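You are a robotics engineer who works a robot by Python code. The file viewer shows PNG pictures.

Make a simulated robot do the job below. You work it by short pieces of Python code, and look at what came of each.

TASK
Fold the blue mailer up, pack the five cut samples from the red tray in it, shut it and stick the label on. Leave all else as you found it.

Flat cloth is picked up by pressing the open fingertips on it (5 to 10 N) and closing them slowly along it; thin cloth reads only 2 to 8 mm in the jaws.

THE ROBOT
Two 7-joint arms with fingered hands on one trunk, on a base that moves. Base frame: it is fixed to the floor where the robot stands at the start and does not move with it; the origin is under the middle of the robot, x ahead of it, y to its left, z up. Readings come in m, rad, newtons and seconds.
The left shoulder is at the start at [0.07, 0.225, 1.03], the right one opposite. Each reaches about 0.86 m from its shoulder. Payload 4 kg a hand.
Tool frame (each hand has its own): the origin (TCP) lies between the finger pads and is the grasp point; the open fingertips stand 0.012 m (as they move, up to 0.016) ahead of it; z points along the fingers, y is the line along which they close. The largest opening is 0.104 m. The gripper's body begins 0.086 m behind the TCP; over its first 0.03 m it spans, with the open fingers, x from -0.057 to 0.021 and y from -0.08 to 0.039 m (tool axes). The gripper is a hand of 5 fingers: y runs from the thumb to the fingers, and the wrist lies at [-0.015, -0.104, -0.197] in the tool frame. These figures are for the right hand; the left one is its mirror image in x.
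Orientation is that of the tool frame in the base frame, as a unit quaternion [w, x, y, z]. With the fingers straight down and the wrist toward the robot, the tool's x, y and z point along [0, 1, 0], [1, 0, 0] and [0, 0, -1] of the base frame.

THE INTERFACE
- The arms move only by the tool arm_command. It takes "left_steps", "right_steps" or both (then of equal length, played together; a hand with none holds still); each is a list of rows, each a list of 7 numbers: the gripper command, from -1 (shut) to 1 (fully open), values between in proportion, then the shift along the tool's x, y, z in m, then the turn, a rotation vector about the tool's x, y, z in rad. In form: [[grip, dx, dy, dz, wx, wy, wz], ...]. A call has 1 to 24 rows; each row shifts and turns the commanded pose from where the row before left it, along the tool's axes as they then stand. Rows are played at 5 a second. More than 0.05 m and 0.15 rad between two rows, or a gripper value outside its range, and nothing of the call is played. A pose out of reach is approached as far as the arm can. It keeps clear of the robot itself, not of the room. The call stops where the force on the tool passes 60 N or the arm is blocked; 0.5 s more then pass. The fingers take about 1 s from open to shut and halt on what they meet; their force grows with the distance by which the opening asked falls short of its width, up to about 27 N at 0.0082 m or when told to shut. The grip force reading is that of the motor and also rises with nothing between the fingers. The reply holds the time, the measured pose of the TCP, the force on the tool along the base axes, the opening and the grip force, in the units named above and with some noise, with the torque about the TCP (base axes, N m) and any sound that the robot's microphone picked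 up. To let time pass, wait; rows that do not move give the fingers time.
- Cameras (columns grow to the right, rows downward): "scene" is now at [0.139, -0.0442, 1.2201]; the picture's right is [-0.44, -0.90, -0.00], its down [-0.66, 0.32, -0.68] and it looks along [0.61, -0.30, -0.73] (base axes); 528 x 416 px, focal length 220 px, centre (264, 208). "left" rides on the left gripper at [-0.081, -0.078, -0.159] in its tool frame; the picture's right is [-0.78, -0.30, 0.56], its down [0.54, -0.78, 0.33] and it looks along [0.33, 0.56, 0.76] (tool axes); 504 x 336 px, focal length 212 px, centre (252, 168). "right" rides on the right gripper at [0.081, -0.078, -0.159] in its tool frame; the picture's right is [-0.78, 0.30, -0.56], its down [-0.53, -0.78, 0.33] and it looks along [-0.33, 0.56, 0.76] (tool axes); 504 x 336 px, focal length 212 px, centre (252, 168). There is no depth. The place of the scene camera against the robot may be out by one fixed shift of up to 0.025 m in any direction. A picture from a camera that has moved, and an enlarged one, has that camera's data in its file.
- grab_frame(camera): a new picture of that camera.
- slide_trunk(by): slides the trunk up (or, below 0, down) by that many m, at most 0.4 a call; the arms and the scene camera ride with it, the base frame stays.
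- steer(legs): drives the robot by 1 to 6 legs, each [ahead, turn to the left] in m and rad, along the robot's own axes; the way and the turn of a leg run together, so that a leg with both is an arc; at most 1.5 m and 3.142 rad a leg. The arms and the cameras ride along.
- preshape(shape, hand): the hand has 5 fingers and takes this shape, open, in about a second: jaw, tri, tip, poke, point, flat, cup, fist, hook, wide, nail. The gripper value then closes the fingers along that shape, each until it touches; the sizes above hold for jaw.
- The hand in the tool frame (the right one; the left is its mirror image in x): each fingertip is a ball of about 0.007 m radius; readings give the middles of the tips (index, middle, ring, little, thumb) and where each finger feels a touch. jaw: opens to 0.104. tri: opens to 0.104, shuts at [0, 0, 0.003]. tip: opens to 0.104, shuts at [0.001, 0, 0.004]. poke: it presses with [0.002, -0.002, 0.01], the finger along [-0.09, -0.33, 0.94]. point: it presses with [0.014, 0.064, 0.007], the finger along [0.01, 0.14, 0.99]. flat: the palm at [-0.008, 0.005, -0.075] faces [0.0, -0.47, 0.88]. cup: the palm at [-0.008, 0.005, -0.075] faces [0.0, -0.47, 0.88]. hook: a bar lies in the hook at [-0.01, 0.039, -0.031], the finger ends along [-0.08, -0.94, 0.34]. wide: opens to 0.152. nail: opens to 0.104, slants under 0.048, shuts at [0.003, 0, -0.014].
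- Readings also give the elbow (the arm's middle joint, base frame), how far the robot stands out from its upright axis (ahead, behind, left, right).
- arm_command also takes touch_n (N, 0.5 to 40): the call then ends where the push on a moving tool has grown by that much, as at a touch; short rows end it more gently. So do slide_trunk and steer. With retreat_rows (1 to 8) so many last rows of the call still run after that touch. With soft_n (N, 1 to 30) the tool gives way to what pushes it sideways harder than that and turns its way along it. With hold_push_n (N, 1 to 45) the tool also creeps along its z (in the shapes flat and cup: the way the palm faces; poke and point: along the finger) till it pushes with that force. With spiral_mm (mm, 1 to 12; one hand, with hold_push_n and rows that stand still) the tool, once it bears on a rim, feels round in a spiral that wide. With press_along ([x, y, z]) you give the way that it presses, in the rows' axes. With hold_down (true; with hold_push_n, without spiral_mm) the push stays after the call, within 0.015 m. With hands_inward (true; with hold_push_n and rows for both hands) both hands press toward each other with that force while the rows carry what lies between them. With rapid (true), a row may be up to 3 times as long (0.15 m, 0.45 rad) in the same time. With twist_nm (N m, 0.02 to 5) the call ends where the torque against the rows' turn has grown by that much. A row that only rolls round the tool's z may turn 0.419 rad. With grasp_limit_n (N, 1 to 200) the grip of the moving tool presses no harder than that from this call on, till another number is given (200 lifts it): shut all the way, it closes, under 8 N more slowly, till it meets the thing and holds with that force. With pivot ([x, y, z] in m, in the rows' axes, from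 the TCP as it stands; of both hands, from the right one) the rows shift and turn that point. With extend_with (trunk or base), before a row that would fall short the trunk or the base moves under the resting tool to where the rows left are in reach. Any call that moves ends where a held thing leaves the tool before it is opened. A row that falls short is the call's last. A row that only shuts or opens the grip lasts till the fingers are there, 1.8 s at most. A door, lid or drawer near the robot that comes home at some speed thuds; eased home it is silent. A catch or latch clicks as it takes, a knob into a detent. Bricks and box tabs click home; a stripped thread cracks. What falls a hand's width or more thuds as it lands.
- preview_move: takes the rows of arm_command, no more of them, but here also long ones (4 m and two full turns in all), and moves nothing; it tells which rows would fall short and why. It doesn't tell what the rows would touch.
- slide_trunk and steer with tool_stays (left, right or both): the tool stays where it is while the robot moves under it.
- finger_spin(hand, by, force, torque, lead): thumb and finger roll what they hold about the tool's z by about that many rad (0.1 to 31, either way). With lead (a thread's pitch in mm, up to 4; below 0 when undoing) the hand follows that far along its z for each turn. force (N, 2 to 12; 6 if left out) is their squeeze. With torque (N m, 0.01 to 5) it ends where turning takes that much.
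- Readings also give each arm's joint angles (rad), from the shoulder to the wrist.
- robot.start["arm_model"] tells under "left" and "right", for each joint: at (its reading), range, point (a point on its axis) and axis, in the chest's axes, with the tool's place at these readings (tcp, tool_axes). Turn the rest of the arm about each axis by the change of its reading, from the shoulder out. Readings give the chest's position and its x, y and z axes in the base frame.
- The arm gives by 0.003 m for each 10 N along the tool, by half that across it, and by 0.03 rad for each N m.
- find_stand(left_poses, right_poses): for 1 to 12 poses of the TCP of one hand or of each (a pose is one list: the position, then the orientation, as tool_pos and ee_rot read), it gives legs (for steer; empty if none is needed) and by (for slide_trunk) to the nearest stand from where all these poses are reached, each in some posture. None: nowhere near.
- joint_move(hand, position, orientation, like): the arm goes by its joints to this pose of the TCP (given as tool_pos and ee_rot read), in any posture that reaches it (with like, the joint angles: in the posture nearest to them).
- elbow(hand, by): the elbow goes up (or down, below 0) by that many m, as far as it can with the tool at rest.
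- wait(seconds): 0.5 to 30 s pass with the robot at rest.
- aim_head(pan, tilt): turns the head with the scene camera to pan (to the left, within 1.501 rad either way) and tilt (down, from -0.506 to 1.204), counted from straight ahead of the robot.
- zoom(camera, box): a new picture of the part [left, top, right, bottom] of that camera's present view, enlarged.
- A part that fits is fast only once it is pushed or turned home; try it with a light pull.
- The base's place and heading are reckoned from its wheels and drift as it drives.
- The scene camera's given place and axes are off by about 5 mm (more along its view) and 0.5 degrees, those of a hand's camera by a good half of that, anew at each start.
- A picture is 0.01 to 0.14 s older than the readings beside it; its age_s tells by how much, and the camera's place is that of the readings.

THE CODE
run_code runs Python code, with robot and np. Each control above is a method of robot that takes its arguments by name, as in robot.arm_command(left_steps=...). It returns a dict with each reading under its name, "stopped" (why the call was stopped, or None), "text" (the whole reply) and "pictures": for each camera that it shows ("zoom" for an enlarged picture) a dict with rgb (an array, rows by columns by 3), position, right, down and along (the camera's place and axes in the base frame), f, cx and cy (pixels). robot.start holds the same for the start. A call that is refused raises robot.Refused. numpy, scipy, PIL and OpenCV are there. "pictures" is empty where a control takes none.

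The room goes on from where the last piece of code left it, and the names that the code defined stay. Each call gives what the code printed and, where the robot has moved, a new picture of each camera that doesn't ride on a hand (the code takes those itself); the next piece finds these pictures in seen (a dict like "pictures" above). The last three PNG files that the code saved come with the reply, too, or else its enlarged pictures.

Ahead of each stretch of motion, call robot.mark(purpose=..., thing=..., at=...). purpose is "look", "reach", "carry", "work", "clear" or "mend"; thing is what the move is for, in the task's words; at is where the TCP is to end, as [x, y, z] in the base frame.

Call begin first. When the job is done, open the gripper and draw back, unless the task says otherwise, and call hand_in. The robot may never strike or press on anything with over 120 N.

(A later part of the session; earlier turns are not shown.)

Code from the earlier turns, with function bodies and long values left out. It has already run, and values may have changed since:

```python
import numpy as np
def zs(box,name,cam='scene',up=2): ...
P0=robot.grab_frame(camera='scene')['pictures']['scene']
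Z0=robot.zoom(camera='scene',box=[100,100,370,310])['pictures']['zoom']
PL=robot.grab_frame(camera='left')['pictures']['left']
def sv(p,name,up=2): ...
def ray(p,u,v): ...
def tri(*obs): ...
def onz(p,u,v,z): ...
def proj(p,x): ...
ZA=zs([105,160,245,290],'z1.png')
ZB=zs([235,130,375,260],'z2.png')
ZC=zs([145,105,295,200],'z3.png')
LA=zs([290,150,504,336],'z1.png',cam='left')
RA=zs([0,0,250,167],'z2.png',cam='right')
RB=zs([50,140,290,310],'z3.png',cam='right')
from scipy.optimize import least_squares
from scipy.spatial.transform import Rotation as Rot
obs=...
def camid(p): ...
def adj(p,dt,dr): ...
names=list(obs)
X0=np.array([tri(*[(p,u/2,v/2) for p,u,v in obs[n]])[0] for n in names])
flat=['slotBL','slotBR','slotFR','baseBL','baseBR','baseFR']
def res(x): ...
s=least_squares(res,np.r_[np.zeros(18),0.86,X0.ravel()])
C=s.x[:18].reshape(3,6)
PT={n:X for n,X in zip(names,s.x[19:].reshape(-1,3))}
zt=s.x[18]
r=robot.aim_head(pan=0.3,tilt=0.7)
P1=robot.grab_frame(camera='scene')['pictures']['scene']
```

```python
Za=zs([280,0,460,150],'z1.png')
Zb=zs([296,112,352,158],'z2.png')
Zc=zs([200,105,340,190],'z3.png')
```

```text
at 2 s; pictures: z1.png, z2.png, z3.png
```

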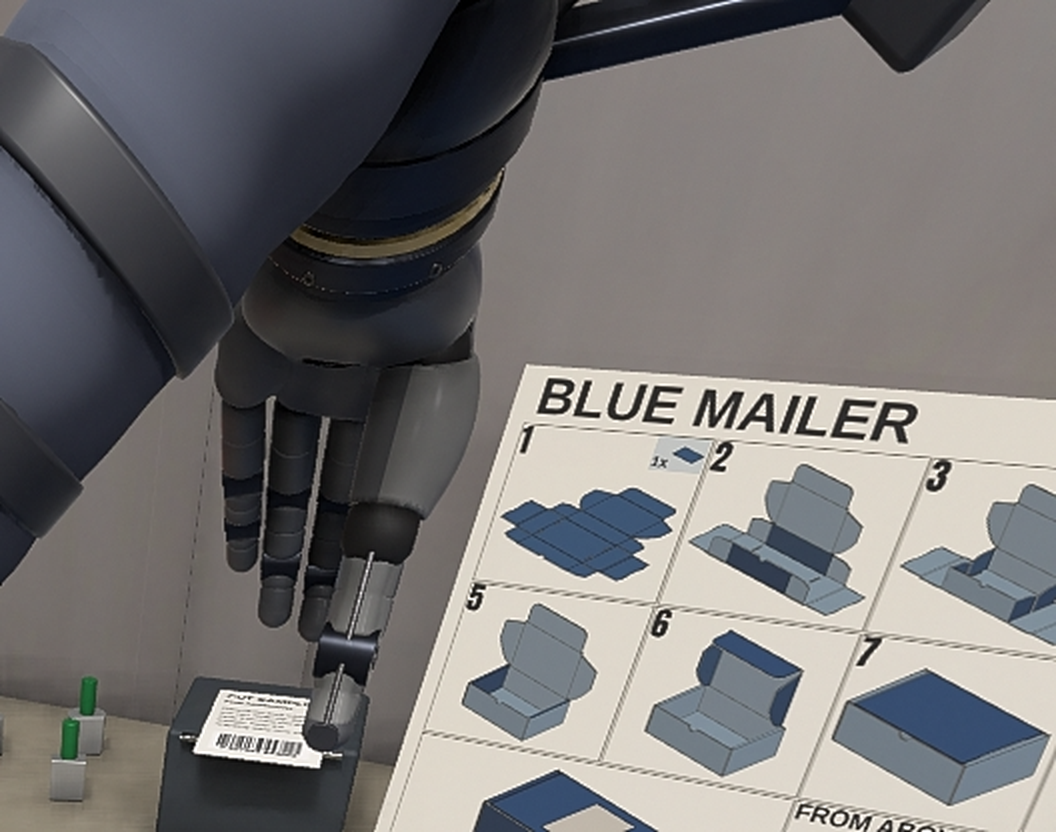

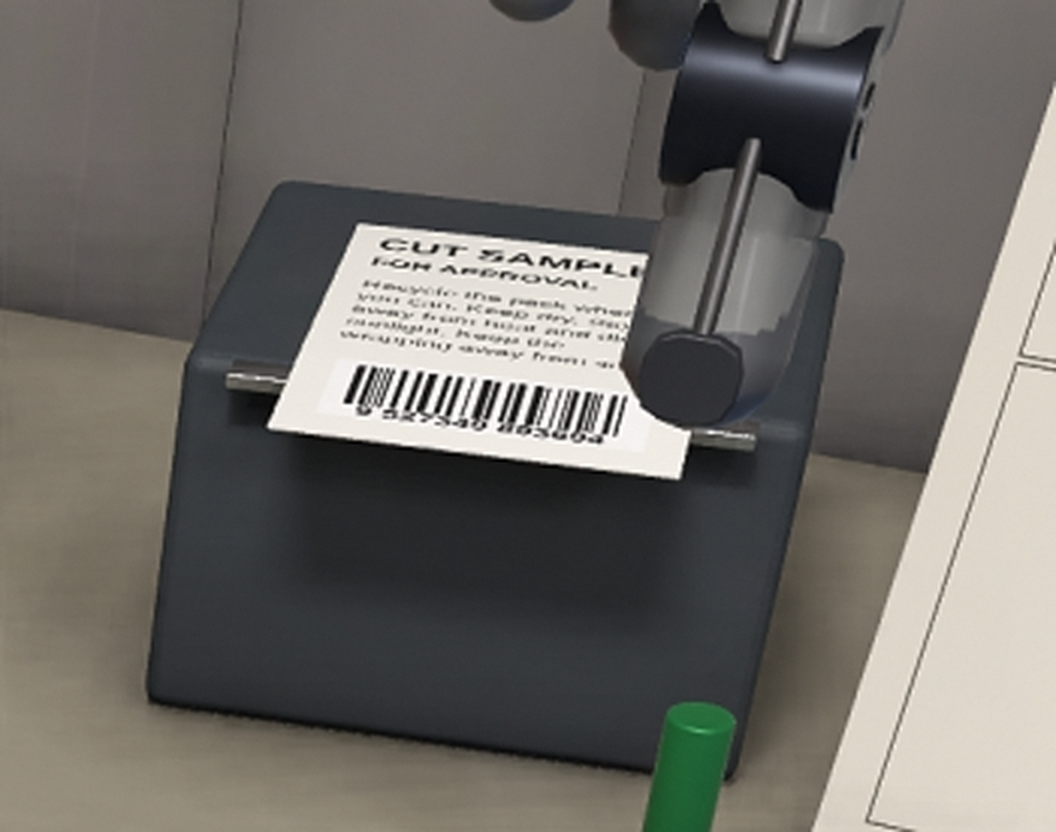

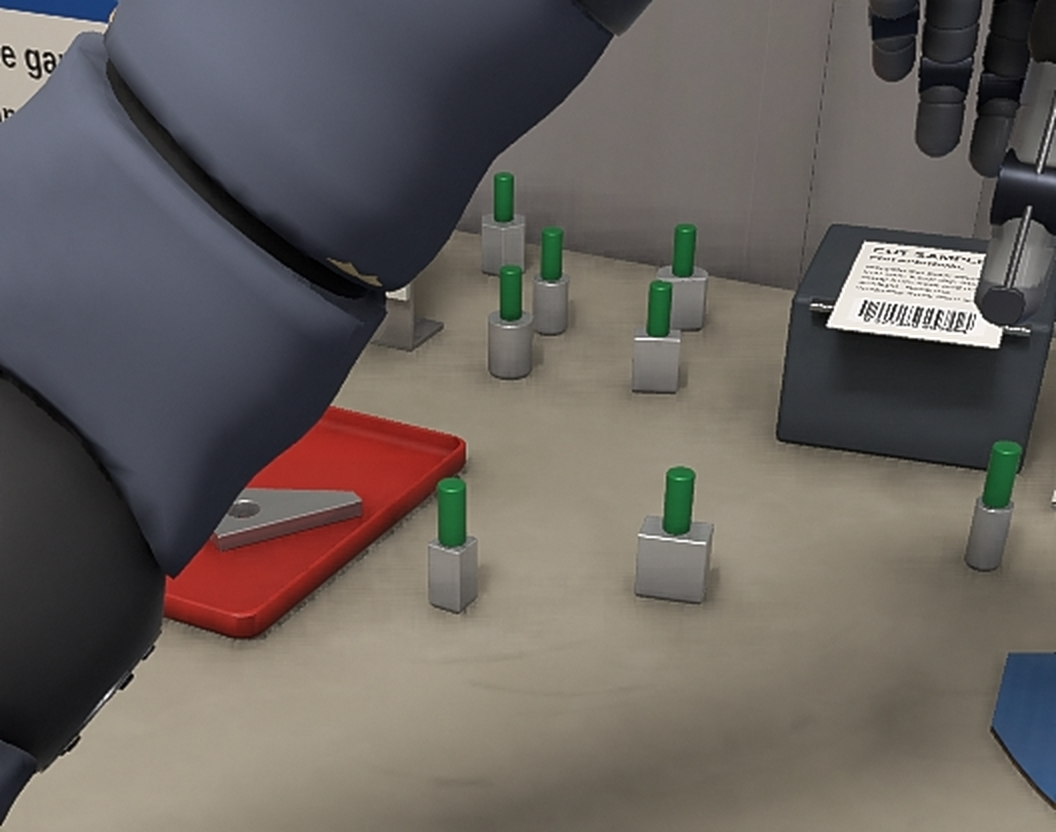

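```python
from scipy.spatial.transform import Slerp
D=np.pi/180
R0=np.array([[0,1,0],[1,0,0],[0,0,-1.]]).T
def Rz(a):return Rot.from_rotvec([0,0,a]).as_matrix()
def q2R(q):return Rot.from_quat([q[1],q[2],q[3],q[0]]).as_matrix()
def R2q(R):
    q=Rot.from_matrix(R).as_quat();return [q[3],q[0],q[1],q[2]]
BOX={'o':np.array([0.4783,-0.1700,0.8525]),'a':-3.25*D}
def W(u,v,h=0):return BOX['o']+Rz(BOX['a'])@np.array([u,v,h])
def B(x):return Rz(-BOX['a'])@(np.array(x)-BOX['o'])
def ORI(psi,phi=0,roll=0,box=True):
    # heading psi (deg, of tool y), pitch phi (fingers point ahead), roll about the heading
    return Rz(psi*D+(BOX['a'] if box else 0))@Rot.from_rotvec([roll*D,0,0]).as_matrix()@R0@Rot.from_rotvec([-phi*D,0,0]).as_matrix()
for n in PT:print(n,B(PT[n]).round(4))
AM=robot.start['arm_model']
def fk(h,q):
    m=AM[h];R=np.eye(3);t=np.zeros(3);pts=[];axs=[]
    for i in range(7):
        a=np.array(m['axis'][i]);p=np.array(m['point'][i])
        pts.append(R@p+t);axs.append(R@a)
        Ri=Rot.from_rotvec(a*(q[i]-m['at'][i])).as_matrix()
        t=R@(p-Ri@p)+t;R=R@Ri
    return R@np.array(m['tcp'])+t,R@np.array(m['tool_axes']).T,np.array(pts),np.array(axs)
def ik(h,pos,R,zc,q0=None,base=(0,0,0)):
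    m=AM[h];rg=np.array(m['range']);mid=rg.mean(1);half=(rg[:,1]-rg[:,0])/2
    Rb=Rz(-base[2]);pos=Rb@(np.array(pos)-[base[0],base[1],zc]);R=Rb@R
    def f(q):
        p,Rq,_,_=fk(h,q)
        return np.r_[(p-pos)*300,Rot.from_matrix(Rq@R.T).as_rotvec()*60,((q-mid)/half)**3]
    q0=np.clip(np.array(m['at'] if q0 is None else q0),rg[:,0]+.01,rg[:,1]-.01)
    s=least_squares(f,q0,bounds=(rg[:,0],rg[:,1]))
    return s.x,np.linalg.norm(s.fun[:6]),np.min(half-abs(s.x-mid)),fk(h,s.x)[2][3]+[0,0,zc]
tests=[('right',W(0,-0.03,0.012),ORI(90)),('right',W(0,-0.33,0.03),ORI(90,20)),('right',W(0.2,-0.1,0.02),ORI(0)),('right',W(-0.04,-0.12,0.05),ORI(90)),
('left',W(-0.12,0.06,0.02),ORI(-45,20)),('left',W(0,0.23,0.02),ORI(-90,20)),('left',W(0,0.03,0.012),ORI(-90)),('left',W(0.2,0.15,0.02),ORI(-60)),('left',W(0.0,0.06,0.2),ORI(-90,20)),('left',W(0.12,0.0,0.3),ORI(-30,20))]
for zc in(1.13,1.23,1.33):
    print(zc)
    for h,p,R in tests:
        q,e,mg,el=ik(h,p,R,zc);print('  ',h,q.round(2),round(e,2),round(mg,2),el.round(2))
```

```text
slotBL [4.130e-02 1.143e-01 1.000e-04]
slotBR [ 4.13e-02 -1.14e-01  1.00e-04]
slotFR [-0.042  -0.1142  0.0002]
baseBL [ 0.0805  0.1186 -0.0002]
baseBR [ 0.0795 -0.1183  0.    ]
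baseFR [-0.0802 -0.1184  0.0002]
hingeL [ 0.1556  0.1105 -0.0002]
hingeR [ 0.1551 -0.111  -0.0005]
inLB [0.0725 0.2749 0.0009]
inRB [ 0.0725 -0.2749 -0.001 ]
inRF [-0.0718 -0.275  -0.0013]
outRF [-0.0794 -0.1964 -0.0007]
outRB [ 0.0795 -0.1963 -0.0013]
outLB [0.0798 0.1963 0.    ]
fwR [-0.1523 -0.1184 -0.0006]
lidR [ 0.3013 -0.1095  0.0009]
lidL [ 0.3088  0.1095 -0.0017]
flapR1 [ 0.2739 -0.174   0.0004]
flapR2 [ 0.2198 -0.1743 -0.0009]
flapL1 [ 0.2785  0.1746 -0.0013]
flapL2 [ 0.2216  0.1745 -0.0006]
earBL [ 0.1349  0.1913 -0.0003]
earBR [ 0.1331 -0.191   0.0006]
earFR [-0.1343 -0.1914 -0.0003]
tab [-0.1803 -0.2618 -0.0029]
baseFL [-0.0798  0.1183  0.    ]
slotFL [-0.0409  0.1142  0.    ]
inLF [-0.071   0.2752  0.    ]
outLF [-0.0789  0.1963  0.    ]
fwL [-0.1521  0.118   0.    ]
earFL [-0.1344  0.1916  0.    ]
earFL2 [-0.1473  0.1659  0.    ]
tableEdge [-0.1064  0.3049  0.    ]
te2 [-0.1253  0.1932  0.    ]
tuckL [0.373  0.0862 0.    ]
tuckR [ 0.3727 -0.0823  0.    ]
cardL [0.4199 0.1708 0.    ]
cardR [ 0.3465 -0.2524  0.    ]
spL [0.0753 0.2014 0.    ]
spR [ 0.0733 -0.2004  0.    ]
1.13
   right [ 1.04  1.01 -1.09  1.8   1.79 -1.21 -0.87] 0.0 0.71 [ 0.24 -0.49  1.04]
   right [ 0.93  1.18 -0.84  0.85  2.27 -1.83 -1.82] 0.03 0.18 [ 0.19 -0.52  1.06]
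   right [ 1.24  0.81 -1.24  1.45  0.91 -1.13  0.74] 0.0 0.88 [ 0.3  -0.45  1.06]
   right [ 0.96  1.28 -0.95  1.89  1.97 -1.29 -1.02] 0.0 0.63 [ 0.17 -0.54  1.08]
   left [ 0.83  0.35 -1.37  2.31  0.2  -1.3   0.89] 0.01 0.2 [0.31 0.32 0.92]
   left [ 0.83  0.66 -0.84  1.67  1.8  -1.18 -0.96] 0.0 0.83 [0.28 0.41 0.96]
   left [ 1.26  0.14 -1.37  1.43  1.5  -1.08 -0.43] 0.0 0.54 [0.39 0.25 1.03]
   left [ 1.33  0.09 -1.2   0.78  1.48 -1.06 -0.54] 0.01 0.49 [0.39 0.24 1.06]
   left [ 1.35  0.31 -1.05  1.6   1.76 -1.11 -0.44] 0.0 0.71 [0.38 0.31 1.07]
   left [ 1.86  0.03 -1.41  1.34  1.1  -1.09  0.88] 0.01 0.44 [0.39 0.22 1.23]
1.23
   right [ 0.79  0.92 -1.02  1.69  1.65 -1.12 -1.  ] 0.0 0.83 [ 0.23 -0.48  1.09]
   right [ 0.81  1.   -0.75  0.59  2.11 -1.82 -2.04] 0.04 0.18 [ 0.22 -0.5   1.11]
   right [ 0.97  0.72 -1.08  1.34  0.73 -1.01  0.7 ] 0.0 1.0 [ 0.29 -0.43  1.09]
   right [ 0.63  1.19 -0.82  1.81  1.82 -1.18 -1.15] 0.0 0.7 [ 0.16 -0.53  1.13]
   left [ 0.36  0.34 -1.19  2.13 -0.   -1.03  0.56] 0.01 0.38 [0.19 0.32 0.94]
   left [ 0.66  0.58 -0.82  1.52  1.73 -1.15 -1.18] 0.0 0.86 [0.26 0.39 1.01]
   left [ 1.06  0.1  -1.36  1.31  1.37 -1.01 -0.57] 0.0 0.5 [0.36 0.24 1.07]
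   left [ 1.19  0.   -1.17  0.58  1.45 -0.94 -0.73] 0.02 0.41 [0.38 0.21 1.11]
   left [ 1.15  0.33 -1.09  1.63  1.65 -1.03 -0.55] 0.0 0.73 [0.36 0.31 1.11]
   left [ 1.64  0.06 -1.44  1.46  0.84 -1.07  0.98] 0.01 0.46 [0.4  0.23 1.26]
1.33
   right [ 0.59  0.78 -0.93  1.47  1.55 -1.07 -1.19] 0.0 0.94 [ 0.22 -0.45  1.13]
   right [ 0.85  0.76 -0.42  0.14  1.62 -1.81 -2.36] 4.35 0.1 [ 0.27 -0.45  1.18]
   right [ 0.78  0.57 -0.93  1.11  0.58 -0.83  0.6 ] 0.0 0.97 [ 0.28 -0.39  1.13]
   right [ 0.44  1.04 -0.76  1.63  1.7  -1.12 -1.3 ] 0.0 0.88 [ 0.16 -0.5   1.17]
   left [ 0.22  0.34 -1.19  1.87 -0.14 -0.72  0.57] 0.0 0.64 [0.15 0.32 1.02]
   left [ 0.55  0.45 -0.77  1.25  1.68 -1.14 -1.44] 0.0 0.85 [0.24 0.36 1.08]
   left [ 0.89  0.03 -1.34  1.07  1.33 -0.91 -0.8 ] 0.01 0.43 [0.33 0.21 1.12]
   left [ 1.1  -0.19 -0.9   0.14  1.38 -0.78 -1.13] 3.66 0.1 [0.36 0.15 1.2 ]
   left [ 0.95  0.31 -1.1   1.55  1.57 -0.96 -0.73] 0.0 0.71 [0.33 0.31 1.15]
   left [ 1.38  0.06 -1.42  1.49  0.58 -1.04  0.99] 0.01 0.47 [0.39 0.23 1.27]
at 2 s; pictures: none, as the robot has not moved
```

```python
robot.mark(purpose='look',thing='blue mailer',at=[0.48,-0.17,0.85])
r=robot.aim_head(pan=-0.42,tilt=0.95)
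P2=robot.grab_frame(camera='scene')['pictures']['scene']
def fix(p):
    # scene camera correction
    return adj(p,C[0,:3],C[0,3:])
c=proj(fix(P2),r['right_tool_pos']);print(c)
ZH=zs([int(c[0]-60),0,int(c[0]+110),int(c[1]+30)],'z1.png')
RH=zs([190,110,504,320],'z2.png',cam='right')
ST=r
```

```text
[407.71604885  69.7886145 ]
at 3 s; pictures: scene, z1.png, z2.png
```

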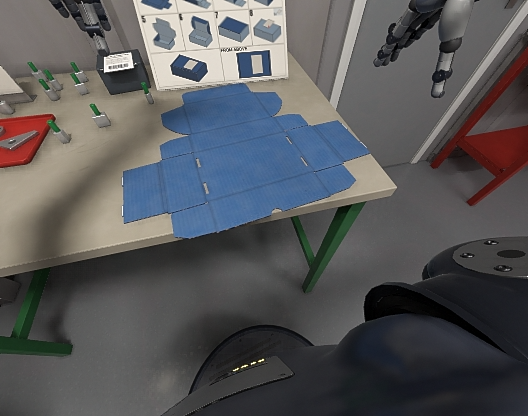

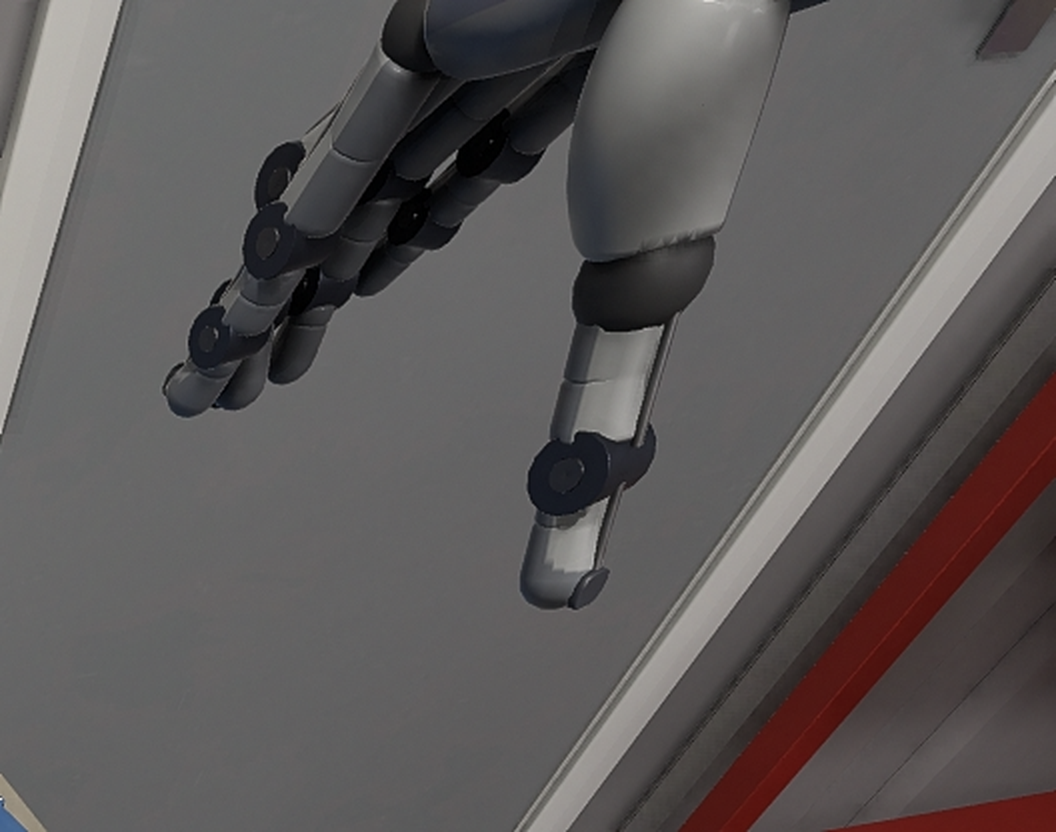

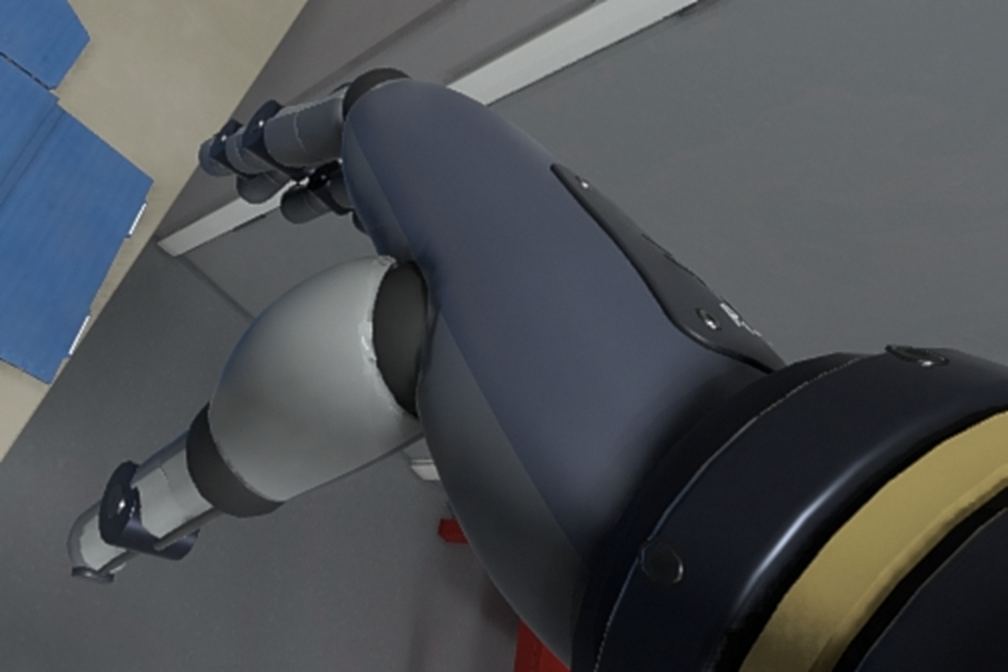

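```python
Rr=q2R(ST['right_ee_rot']);pr=np.array(ST['right_tool_pos'])
for t in ST['right_fingertips']:
    X=pr+Rr@np.array(t);print(t,(proj(fix(ZH),X)*2).round(),(proj(RH,X)*2).round())
for n,a,b in [('idx tip',(187,395),(218,157)),('idx DIP pin',(207,338),(224,137)),('idx PIP pin',(266,241),(261,124)),('idx MCP',(415,38),(378,103)),('th tip',(551,578),(97,545)),('th IP pin',(565,476),(120,507)),('th MCP',(643,275),(243,462)),('th nail',(590,588),(92,574))]:
    X,e=tri((fix(ZH),a[0]/2,a[1]/2),(RH,b[0]/2,b[1]/2));print(n,(Rr.T@(X-pr)).round(4),e)
for n in('baseFL','baseFR','baseBL','baseBR'):print(n,proj(fix(P2),PT[n]).round(1))
```

```text
[0.0057, 0.0582, 0.0032] [198. 367.] [226. 148.]
[-0.011, 0.059, 0.0042] [241. 360.] [263. 174.]
[-0.0289, 0.0581, 0.0002] [298. 334.] [308. 200.]
[-0.043, 0.0564, -0.0195] [377. 246.] [378. 207.]
[-0.0002, -0.0595, 0.0024] [564. 546.] [111. 527.]
idx tip [0.0038 0.0598 0.0113] [0.0003 0.0003]
idx DIP pin [ 0.0122  0.0532 -0.0063] [0.0001 0.0001]
idx PIP pin [ 0.0139  0.0443 -0.0305] [0.0003 0.0003]
idx MCP [ 0.0088  0.0303 -0.0721] [0.0005 0.0005]
th tip [-0.0005 -0.0624  0.0088] [0.0014 0.0014]
th IP pin [ 0.0077 -0.0563 -0.013 ] [0.0011 0.0011]
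th MCP [ 0.0034 -0.0456 -0.0477] [0.0011 0.0011]
th nail [-0.0023 -0.0696  0.0081] [0.0001 0.0001]
baseFL [207.9 202.4]
baseFR [313.8 171.8]
baseBL [193.  152.5]
baseBR [284.2 130.9]
at 3 s; pictures: none, as the robot has not moved
```

```python
ST=dict(ST)
def upd(r,show=True):
    global ST
    for k,v in r.items():
        ST[k]=v
    if show:
        print('t',r.get('time_s'),'stopped:',r.get('stopped'))
        for h in('left','right'):
            if h+'_tool_pos' in r:
                print(' ',h,'box',B(r[h+'_tool_pos']).round(4),'F',r[h+'_contact_force'],'T',r[h+'_ft_torque'],'op',r[h+'_opening'],'ff',r[h+'_finger_force'],'q',np.round(r[h+'_joint angles'],2))
        known=('time_s','left_tool','left_ee','left_contact_f','left_ft','left_open','left_finger_f','left_fingertips','left_joint','left_elbow','left_shape','right_tool','right_ee','right_contact_f','right_ft','right_open','right_finger_f','right_fingertips','right_joint','right_elbow','right_shape','trunk travel','robot x','stands out','chest','head pan')
        for l in r['text'].split('\n'):
            if not l.startswith(known):print('   >',l)
    return r
def pose(h):return np.array(ST[h+'_tool_pos']),q2R(ST[h+'_ee_rot'])
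def grip_now(h):return GR[h]
GR={'left':1.0,'right':1.0}
def to_rows(start,poses):
    p,R=start;rows=[]
    for (p2,R2,g) in poses:
        rows.append([float(np.clip(g,-1,1))]+list(map(float,R.T@(p2-p)))+list(map(float,Rot.from_matrix(R.T@R2).as_rotvec())))
        p,R=p2,R2
    return rows
def dense(start,wps,g0,smooth):
    P=[start[0]]+[np.array(w[0]) for w in wps];Rs=[start[1]]+[w[1] for w in wps];G=[g0]
    for w in wps:G.append(w[2] if len(w)>2 else G[-1])
    pp=[];qq=[];gg=[]
    for i in range(len(P)-1):
        L=np.linalg.norm(P[i+1]-P[i]);A=np.linalg.norm(Rot.from_matrix(Rs[i].T@Rs[i+1]).as_rotvec())
        n=max(2,int(max(L,A*0.28)/0.0005));t=np.arange(n)/n
        pp.append(P[i]+np.outer(t,P[i+1]-P[i]));qq.append(Slerp([0,1],Rot.from_matrix([Rs[i],Rs[i+1]]))(t).as_quat());gg.append(G[i]+t*(G[i+1]-G[i]))
    pp=np.vstack(pp+[P[-1]]);qq=np.vstack(qq+[Rot.from_matrix(Rs[-1]).as_quat()]);gg=np.r_[np.concatenate(gg),G[-1]]
    for i in range(1,len(qq)):
        if qq[i]@qq[i-1]<0:qq[i]*=-1
    k=min(int(smooth/0.0005),len(pp)-1)
    if k>0:
        X=np.c_[pp,qq];Xp=np.vstack([2*X[0]-X[k:0:-1],X,2*X[-1]-X[-2:-k-2:-1]])
        cs=np.cumsum(np.vstack([np.zeros(7),Xp]),0);X=(cs[2*k+1:]-cs[:-2*k-1])/(2*k+1)
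        pp=X[:,:3];qq=X[:,3:]/np.linalg.norm(X[:,3:],axis=1)[:,None]
    return pp,qq,gg
def plan(paths,v=0.035,w=0.12,smooth=0.02,ease=True,n=None):
    dn={};N=1
    for h,wps in paths.items():
        pp,qq,gg=dense(pose(h),wps,GR[h],smooth)
        dl=np.linalg.norm(np.diff(pp,axis=0),axis=1)/v
        da=2*np.linalg.norm(np.diff(qq,axis=0),axis=1)/w
        s=np.r_[0,np.cumsum(np.maximum(np.maximum(dl,da),1e-6))];dn[h]=(pp,qq,gg,s);N=max(N,s[-1])
    N=int(np.ceil(N+(1.0 if ease else 0)-1e-6)) if n is None else n
    wt=np.ones(N)
    if ease and N>2:wt[0]=0.6;wt[-1]=0.4
    fr=np.cumsum(wt)/wt.sum();out={}
    for h,(pp,qq,gg,s) in dn.items():
        ps=[]
        for f in fr:
            x=np.interp(f*s[-1],s,np.arange(len(s)));i=min(int(x),len(s)-2);a=x-i
            ps.append((pp[i]*(1-a)+pp[i+1]*a,Rot.from_quat(qq[i]*(1-a)+qq[i+1]*a).as_matrix(),gg[i]*(1-a)+gg[i+1]*a))
        out[h]=to_rows(pose(h),ps)
    return out
def play(rows,show=True,tail=0,**kw):
    rows={h:R+[[R[-1][0],0,0,0,0,0,0]]*tail for h,R in rows.items()}
    N=len(next(iter(rows.values())));k=int(np.ceil(N/24));sz=int(np.ceil(N/k))
    for i in range(0,N,sz):
        r=robot.arm_command(**{h+'_steps':R[i:i+sz] for h,R in rows.items()},**kw)
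        for h,R in rows.items():GR[h]=R[min(i+sz,N)-1][0]
        upd(r,show and (i+sz>=N or bool(r['stopped'])))
        if r['stopped']:break
    return r
def go(left=None,right=None,v=0.035,w=0.12,smooth=0.02,ease=True,n=None,tail=0,show=True,**kw):
    paths={h:x for h,x in(('left',left),('right',right)) if x is not None}
    return play(plan(paths,v,w,smooth,ease,n),show=show,tail=tail,**kw)
def prev(left=None,right=None):
    paths={h:x for h,x in(('left',left),('right',right)) if x is not None}
    N=max(len(x) for x in paths.values())
    r=robot.preview_move(**{h+'_steps':to_rows(pose(h),[(np.array(w[0]),w[1],w[2] if len(w)>2 else GR[h]) for w in x+[x[-1]]*(N-len(x))]) for h,x in paths.items()})
    print(r['text'])
def at(pt,R,loc,g=None):
    # TCP pose that puts tool point loc at pt
    return (np.array(pt)-R@np.array(loc),R) if g is None else (np.array(pt)-R@np.array(loc),R,g)
def tiltv(R,deg):return Rot.from_rotvec(Rz(BOX['a'])@np.array([0,-deg*D,0])).as_matrix()@R   # tool z leans to +u
def tiltu(R,deg):return Rot.from_rotvec(Rz(BOX['a'])@np.array([deg*D,0,0])).as_matrix()@R    # tool z leans to +v
TH=np.array([0,-0.060,0.005])
robot.mark(purpose='reach',thing='blue mailer',at=list(W(0.005,-0.04,0.012)))
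upd(robot.slide_trunk(by=0.18,tool_stays='both'))
RLf=tiltv(ORI(-45,30),10)
print(Rz(-BOX['a'])@RLf@np.array([0,-.28,.96]))
Lp=[at(W(-0.175,0.11,0.06),RLf,TH),at(W(-0.172,0.10,-0.008),RLf,TH)]
Rp=[(W(0.005,-0.06,0.09),ORI(80)),(W(0.005,-0.04,0.025),ORI(90))]
prev(left=Lp+[at(W(-0.085,0.1,0.065),RLf,TH),at(W(-0.06,0.1,0.06),RLf,TH)],right=Rp)
```

```text
t 6.2 stopped: None
  left box [0.1189 0.1905 0.2289] F [-0.5, 0.6, 0.0] T [-0.01, 0.0, 0.01] op 0.1036 ff 0.0 q [ 1.21  0.14 -0.84  1.57  0.51 -1.84  0.87]
  right box [-0.0886 -0.2438  0.1899] F [0.0, -0.2, 0.4] T [-0.03, 0.0, -0.03] op 0.1035 ff 0.1 q [ 0.64  2.08 -0.78  2.35  1.43 -0.67  0.63]
[ 0.33407461 -0.16794697 -0.92746319]
every row is in reach
left fingertips at the last pose, as now bent (base frame): [[0.476, -0.145, 0.985], [0.489, -0.135, 0.987], [0.5, -0.122, 0.993], [0.501, -0.103, 1.008], [0.423, -0.066, 0.917]]
right fingertips at the last pose, as now bent (base frame): [[0.478, -0.151, 0.876], [0.495, -0.151, 0.875], [0.512, -0.152, 0.879], [0.527, -0.155, 0.899], [0.478, -0.269, 0.877]]
at 6 s; pictures: scene
```

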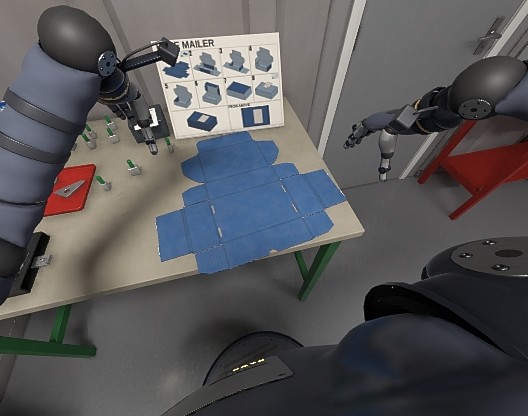

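```python
RLf=tiltv(ORI(-42,30),8)
robot.mark(purpose='reach',thing='blue mailer front wall',at=list(at(W(-0.172,0.103,-0.008),RLf,TH)[0]))
Lp=[at(W(-0.172,0.115,0.07),RLf,TH),at(W(-0.174,0.103,-0.008),RLf,TH)]
Rp=[(W(0.005,-0.06,0.09),ORI(82)),(W(0.005,-0.04,0.024),ORI(90))]
go(left=Lp,right=Rp)
robot.mark(purpose='work',thing='blue mailer floor (hold down)',at=list(W(0.005,-0.04,0.012)))
r=upd(robot.arm_command(right_steps=[[1,0,0,0,0,0,0]]*6,hold_push_n=16,hold_down=True))
print(r['right_fingertips'])
def cams(*names,up=2):
    out=[]
    for n in names:
        p=robot.grab_frame(camera=n)['pictures'][n];sv(p,n+'.png',up);out.append(p)
    return out
def zbox(pt,half=70,name='z1.png',cam='scene'):
    p=robot.grab_frame(camera=cam)['pictures'][cam]
    if cam=='scene':p=fix(p)
    c=proj(p,pt);H,Wd=p['rgb'].shape[:2];hy=half*H/Wd
    x0=np.clip(c[0]-half,0,Wd-2*half);y0=np.clip(c[1]-hy,0,H-2*hy)
    z=zs([int(x0),int(y0),int(x0+2*half),int(y0+2*hy)],name,cam)
    return fix(z) if cam=='scene' else z
Z=zbox(W(-0.05,0,0),110)
PL,=cams('left')
```

```text
t 9.7 stopped: None
  left box [-0.1417  0.0705  0.0318] F [-0.3, -0.7, 0.0] T [-0.03, 0.04, -0.03] op 0.1037 ff 0.1 q [ 0.56  0.49 -1.6   2.25 -0.57 -1.03  1.1 ]
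  right box [ 0.0056 -0.0396  0.0251] F [0.4, 0.5, 0.3] T [0.0, 0.0, -0.01] op 0.1037 ff 0.0 q [ 0.7   0.88 -0.78  1.72  1.59 -1.3  -0.97]
   > left joints allow a turn about the tool's z of: [2.269, -0.873]
   > right joints allow a turn about the tool's z of: [2.269, -2.443]
t 11.2 stopped: None
  left box [-0.1443  0.0691  0.033 ] F [-0.1, 0.2, 0.1] T [0.01, 0.01, -0.03] op 0.1037 ff 0.0 q [ 0.56  0.49 -1.6   2.25 -0.57 -1.03  1.1 ]
  right box [ 0.006  -0.0387  0.0203] F [-2.5, -3.9, 16.9] T [0.79, -0.15, 0.11] op 0.1037 ff 0.0 q [ 0.68  0.88 -0.76  1.7   1.61 -1.27 -1.01]
   > left_mean force: [0.0, 0.17, -0.2]
   > right_mean force: [-1.36, -2.17, 11.08]
   > right_still pressing with: 16
   > right_touch: [-, [-0.0071, 0.0617, 0.0104], -, -, [-0.0005, -0.0601, 0.0082]]
   > right joints allow a turn about the tool's z of: [2.269, -2.443]
[[0.0057, 0.0582, 0.0032], [-0.0099, 0.0591, 0.004], [-0.0289, 0.0581, 0.0002], [-0.043, 0.0564, -0.0195], [0.0001, -0.0594, 0.0019]]
at 11 s; pictures: scene, z1.png, left.png
```

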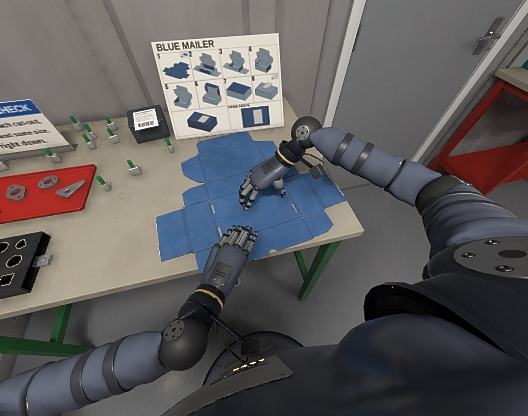

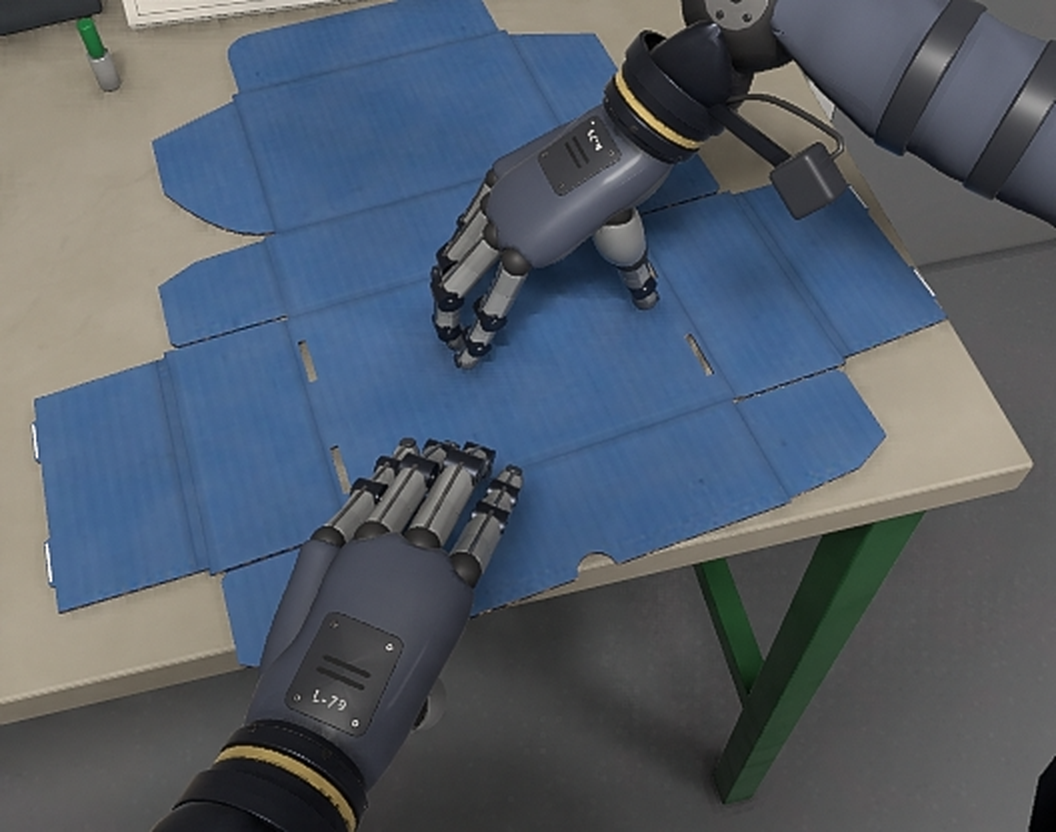

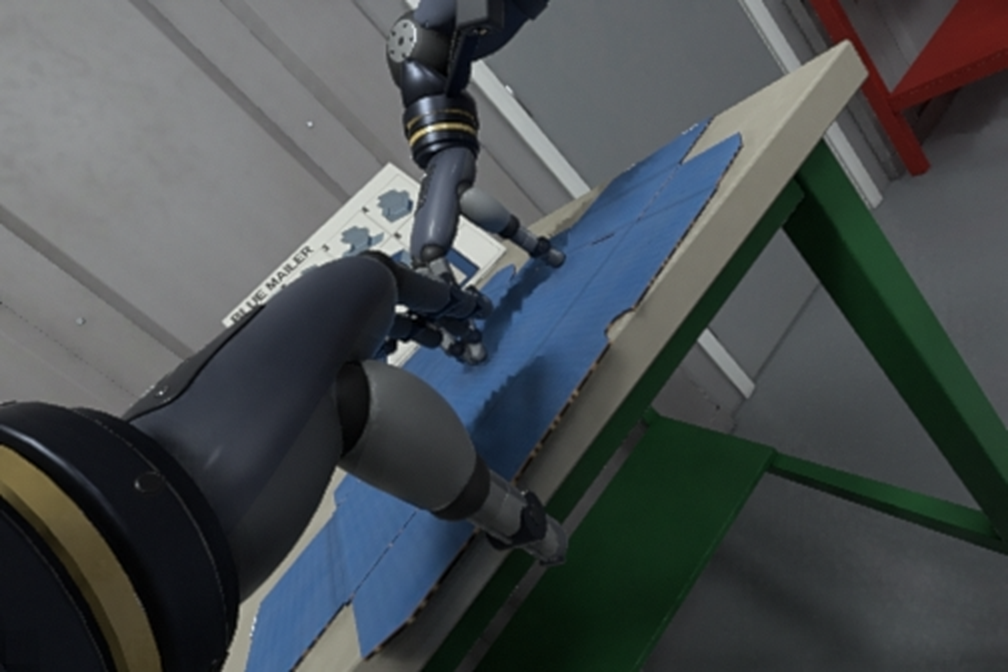

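```python
S3=dict(ST)
LH=zs([190,110,340,300],'z1.png',cam='left')
RH2=zs([140,110,360,320],'z2.png',cam='right')
SH=zs([215,170,305,240],'z3.png')
for p in (LH,RH2,SH):print(p['f'])
for h,p in(('left',LH),('right',RH2),('right',fix(SH)),('left',fix(SH)),('right',LH)):
    pp,RR=pose(h)
    print(h,[(proj(p,pp+RR@np.array(t))*2).round().tolist() for t in ST[h+'_fingertips']])
```

```text
375.1
339.3
1289.9
left [[436.0, 160.0], [395.0, 190.0], [341.0, 215.0], [264.0, 225.0], [565.0, 585.0]]
right [[538.0, 151.0], [573.0, 175.0], [620.0, 203.0], [690.0, 211.0], [424.0, 532.0]]
right [[377.0, 423.0], [354.0, 378.0], [333.0, 311.0], [319.0, 218.0], [806.0, 277.0]]
left [[493.0, 720.0], [418.0, 689.0], [334.0, 656.0], [242.0, 648.0], [275.0, 1240.0]]
right [[424.0, 245.0], [412.0, 249.0], [394.0, 242.0], [359.0, 214.0], [561.0, 76.0]]
at 11 s; pictures: z1.png, z2.png, z3.png
```

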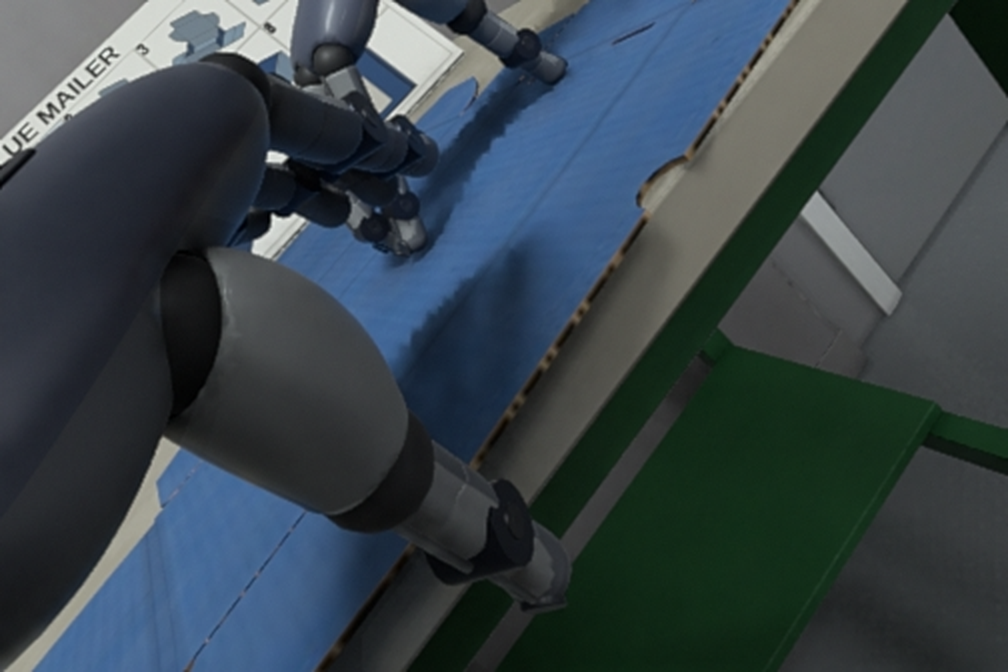

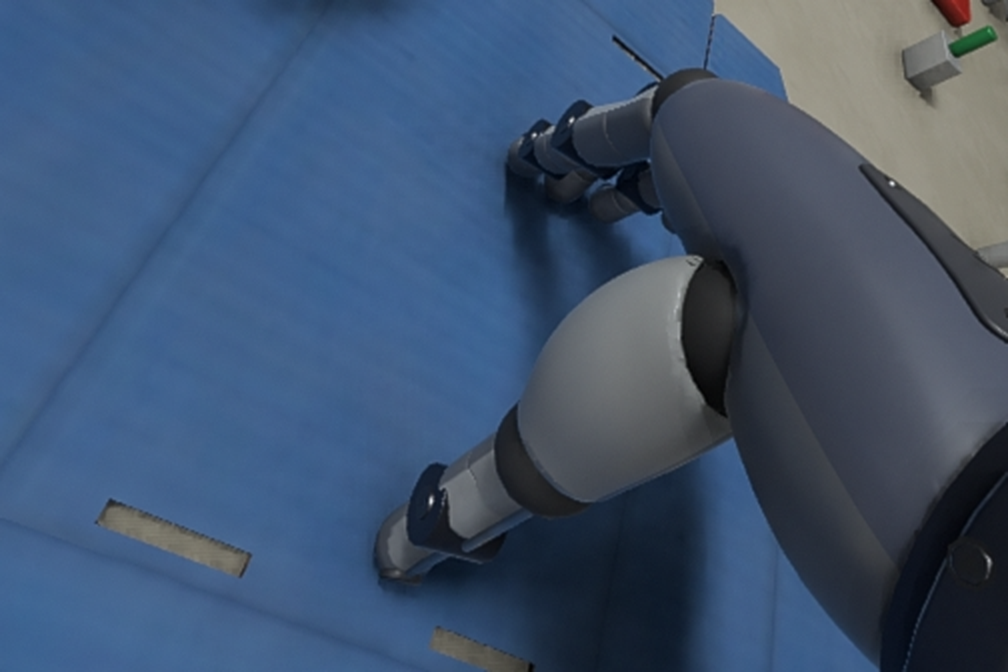

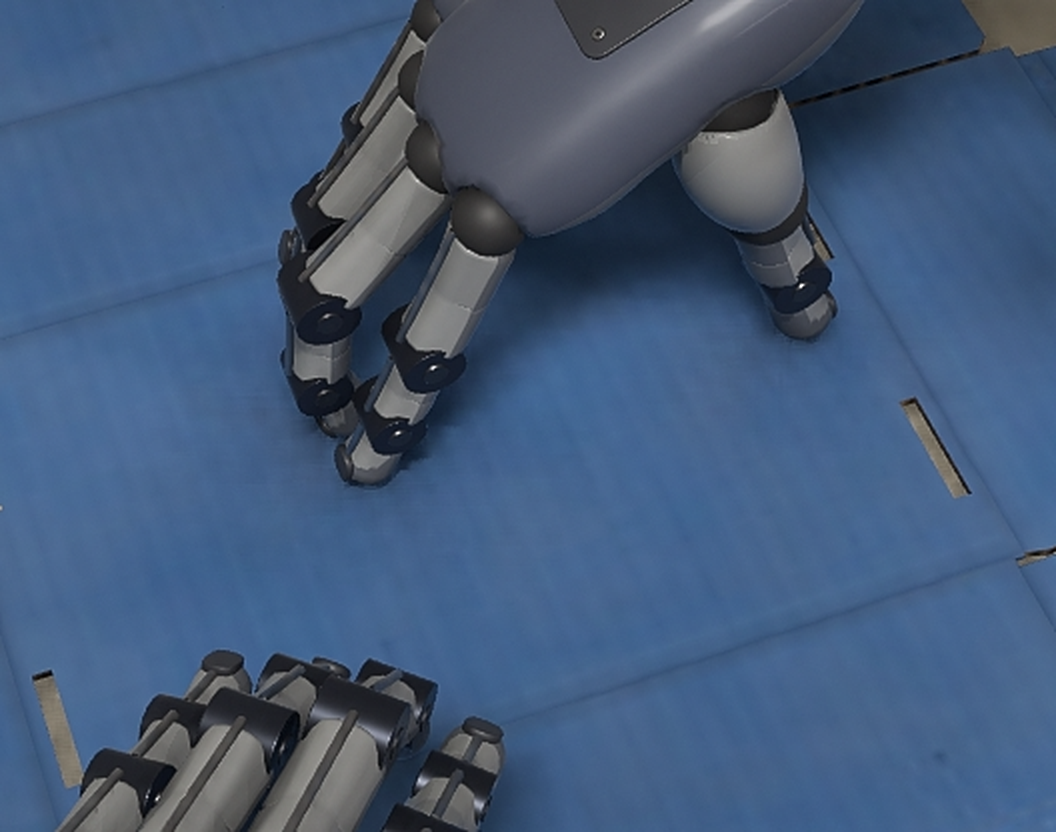

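```python
def adj2(p,c,scene):
    q=dict(p);Rc=np.c_[p['right'],p['down'],p['along']]
    q['position']=p['position']+(c[:3] if scene else Rc@c[:3])
    Rn=Rc@Rot.from_rotvec(c[3:]).as_matrix()
    q['right'],q['down'],q['along']=Rn.T
    return q
cid={id(p):i for i,ps in enumerate([(ZA,ZB,ZC,ZH,SH,Z0,P0),(LA,LH),(RA,RB,RH,RH2)]) for p in ps}
def tipw(S,h,i):return np.array(S[h+'_tool_pos'])+q2R(S[h+'_ee_rot'])@np.array(S[h+'_fingertips'][i])
S0=robot.start
known=[(RH2,530,158,tipw(S3,'right',0)),(RH2,566,184,tipw(S3,'right',1)),(RH2,610,204,tipw(S3,'right',2)),(RH2,404,546,tipw(S3,'right',4)),
(LH,416,150,tipw(S3,'left',0)),(LH,541,566,tipw(S3,'left',4)),(LH,406,236,tipw(S3,'right',0)),(LH,547,67,tipw(S3,'right',4)),
(SH,371,459,tipw(S3,'right',0)),(SH,341,413,tipw(S3,'right',1)),(SH,802,311,tipw(S3,'right',4)),(SH,474,750,tipw(S3,'left',0)),(SH,221,685,tipw(S3,'left',3)),
(ZH,187,395,tipw(S0,'right',0)),(ZH,551,578,tipw(S0,'right',4)),(ZH,291,361,tipw(S0,'right',2))]
obs2={n:[(p,u,v) for p,u,v in o if id(p) in cid] for n,o in obs.items()}
obs2['slotFR']+=[(RH2,174,538),(SH,935,447),(LH,633,34)]
obs2['baseFR']+=[(SH,1016,560)]
obs2['slotFL']=[(ZA,680,418),(SH,57,728)]
for n,o in {'baseFL':(ZA,693,513),'inLF':(ZA,131,672),'outLF':(ZA,427,598),'fwL':(ZA,750,713),'earFL':(ZA,465,757),'earFL2':(ZA,570,763),'tuckL':(ZC,255,275),'tuckR':(ZC,600,209),'spL':(ZA,372,261),'spR':(ZB,513,199)}.items():obs2[n]=[o]
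names=list(obs2)
def res(x):
    c=x[:18].reshape(3,6);X=x[19:].reshape(-1,2);r=[]
    cache={}
    def A(p):
        if id(p) not in cache:cache[id(p)]=adj2(p,c[cid[id(p)]],cid[id(p)]==0)
        return cache[id(p)]
    for n,Xi in zip(names,X):
        Xi=np.r_[Xi,x[18]-(0.003 if n=='tab' else 0)]
        for p,u,v in obs2[n]:
            dist=np.linalg.norm(Xi-p['position']);sg=np.hypot(0.8,0.0006*p['f']/dist)
            r+=list((proj(A(p),Xi)-[u/2,v/2])/sg)
    for p,u,v,Xk in known:
        dist=np.linalg.norm(Xk-p['position']);sg=np.hypot(1,0.001*p['f']/dist)
        r+=list((proj(A(p),Xk)-[u/2,v/2])/sg)
    r.append((x[18]-0.8628)/0.001)
    r+=list(c[0,:3]/0.015)+list(c[0,3:]/0.008)
    for i in(1,2): r+=list(c[i,:3]/[0.003,0.003,0.005])+list(c[i,3:]/0.005)
    return np.array(r)
s=least_squares(res,np.r_[np.zeros(18),0.86,np.array([PT[n][:2] for n in names]).ravel()])
print(s.cost,len(s.fun));C2=s.x[:18].reshape(3,6);print(C2.round(4),s.x[18]);print(s.fun[-19-32:-19].round(1))
for n,X in zip(names,s.x[19:].reshape(-1,2)):PT[n]=np.r_[X,s.x[18]]
def fix(p,cam='scene'):return adj2(p,C2[['scene','left','right'].index(cam)],cam=='scene')
o=np.mean([PT[n] for n in('baseFL','baseFR','baseBL','baseBR')],0)
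d=PT['inLB']+PT['inLF']-PT['inRB']-PT['inRF']
BOX={'o':o,'a':np.arctan2(d[1],d[0])-np.pi/2};print(BOX['o'],BOX['a']/D)
for n in names:print(n,B(PT[n]).round(4)[:2])
for n,(p,u,v) in {'tableEdge':(ZA,0,826),'te2':(ZA,455,730),'cardL':(ZC,57,265),'cardR':(ZC,931,170)}.items():
    PT[n]=onz(fix(p),u/2,v/2,o[2]-0.003);print(n,PT[n].round(4),B(PT[n]).round(4))
print('left thumb',B(tipw(ST,'left',4)))
```

```text
29.080208421034364 199
[[-0.0091 -0.0091 -0.0055  0.0059  0.0005 -0.0009]
 [ 0.0045  0.0024 -0.0023 -0.0013  0.0033 -0.0012]
 [ 0.0035 -0.0017 -0.0013  0.0044 -0.0017  0.0036]] 0.8633502758297161
[-0.3  0.3 -0.8 -0.3  0.1  1.9  1.9 -1.3  0.8  0.3 -0.3  0.2  2.   1.
  0.8  1.5 -1.6 -1.4 -0.1 -1.2 -1.9 -0.8  0.4  1.1  0.6 -0.1  0.9 -0.6
  0.9 -0.2 -0.2 -0.1]
[ 0.47549859 -0.17296133  0.86335028] -3.162683825652383
slotBL [0.0404 0.1123]
slotBR [ 0.0409 -0.1118]
slotFR [-0.0408 -0.1116]
baseBL [0.0785 0.1162]
baseBR [ 0.0783 -0.116 ]
baseFR [-0.0783 -0.116 ]
hingeL [0.1517 0.1084]
hingeR [ 0.1521 -0.1086]
inLB [0.071  0.2692]
inRB [ 0.0709 -0.2691]
inRF [-0.0704 -0.2691]
outRF [-0.0778 -0.1924]
outRB [ 0.0774 -0.192 ]
outLB [0.0778 0.1921]
fwR [-0.1491 -0.1163]
lidR [ 0.2984 -0.1073]
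lidL [0.2992 0.108 ]
flapR1 [ 0.27   -0.1705]
flapR2 [ 0.2153 -0.1705]
flapL1 [0.2696 0.1708]
flapL2 [0.215  0.1707]
earBL [0.1311 0.1872]
earBR [ 0.1317 -0.1874]
earFR [-0.1313 -0.1877]
tab [-0.1763 -0.257 ]
slotFL [-0.0407  0.1119]
baseFL [-0.0785  0.1158]
inLF [-0.0704  0.2692]
outLF [-0.0779  0.1921]
fwL [-0.1494  0.1154]
earFL [-0.1322  0.1874]
earFL2 [-0.1448  0.1623]
tuckL [0.3659 0.0848]
tuckR [ 0.3667 -0.0805]
spL [0.0731 0.1973]
spR [ 0.0728 -0.1968]
tableEdge [0.3892 0.1321 0.8604] [-0.103   0.2998 -0.003 ]
te2 [0.3648 0.0232 0.8604] [-0.1213  0.1898 -0.003 ]
cardL [ 0.9021 -0.0278  0.8604] [ 0.418   0.1685 -0.003 ]
cardR [ 0.809  -0.4427  0.8604] [ 0.3478 -0.251  -0.003 ]
left thumb [-0.17400708  0.10589504 -0.01423284]
at 11 s; pictures: none, as the robot has not moved
```

```python
def zbox(pt,half=70,name='z1.png',cam='scene'):
    p=fix(robot.grab_frame(camera=cam)['pictures'][cam],cam)
    c=proj(p,pt);H,Wd=p['rgb'].shape[:2];hy=half*H/Wd
    x0=np.clip(c[0]-half,0,Wd-2*half);y0=np.clip(c[1]-hy,0,H-2*hy)
    return fix(zs([int(x0),int(y0),int(x0+2*half),int(y0+2*hy)],name,cam),cam)
def cams(*names,up=2):
    out=[]
    for n in names:
        p=robot.grab_frame(camera=n)['pictures'][n];sv(p,n+'.png',up);out.append(fix(p,n))
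    return out
def tips(h):print(h,'tips',[B(tipw(ST,h,i)).round(4).tolist() for i in range(5)])
TH=np.array([0,-0.0592,0.0022])
robot.mark(purpose='work',thing='blue mailer front wall',at=list(at(W(-0.06,0.104,0.06),RLf,TH)[0]))
go(left=[at(W(-0.161,0.104,-0.011),RLf,TH)],v=0.008,show=False)
r=go(left=[at(W(-0.151,0.104,-0.009),RLf,TH)],v=0.0015,ease=False,touch_n=3)
tips('left')
PL,=cams('left')
```

```text
t 14.6 stopped: None
  left box [-0.1203  0.07    0.0281] F [-2.1, 0.0, -0.4] T [-0.02, -0.01, 0.05] op 0.104 ff 0.1 q [ 0.61  0.48 -1.57  2.22 -0.48 -1.01  1.09]
  right box [ 0.0089 -0.0367  0.0097] F [-3.0, -5.3, 16.4] T [0.68, -0.11, 0.14] op 0.095 ff 0.0 q [ 0.68  0.88 -0.76  1.7   1.61 -1.28 -1.01]
   > left_touch: [-, -, -, -, [0.003, -0.0548, -0.0009]]
   > right_still pressing with: 16
   > right_touch: [-, [-0.0078, 0.0629, 0.0111], -, -, [0.0032, -0.0616, 0.0083]]
   > left joints allow a turn about the tool's z of: [2.269, -1.571]
left tips [[-0.0895, 0.0301, 0.0587], [-0.0778, 0.0423, 0.06], [-0.0675, 0.0568, 0.0658], [-0.0684, 0.0751, 0.0814], [-0.1557, 0.1044, -0.008]]
at 15 s; pictures: scene, left.png
```

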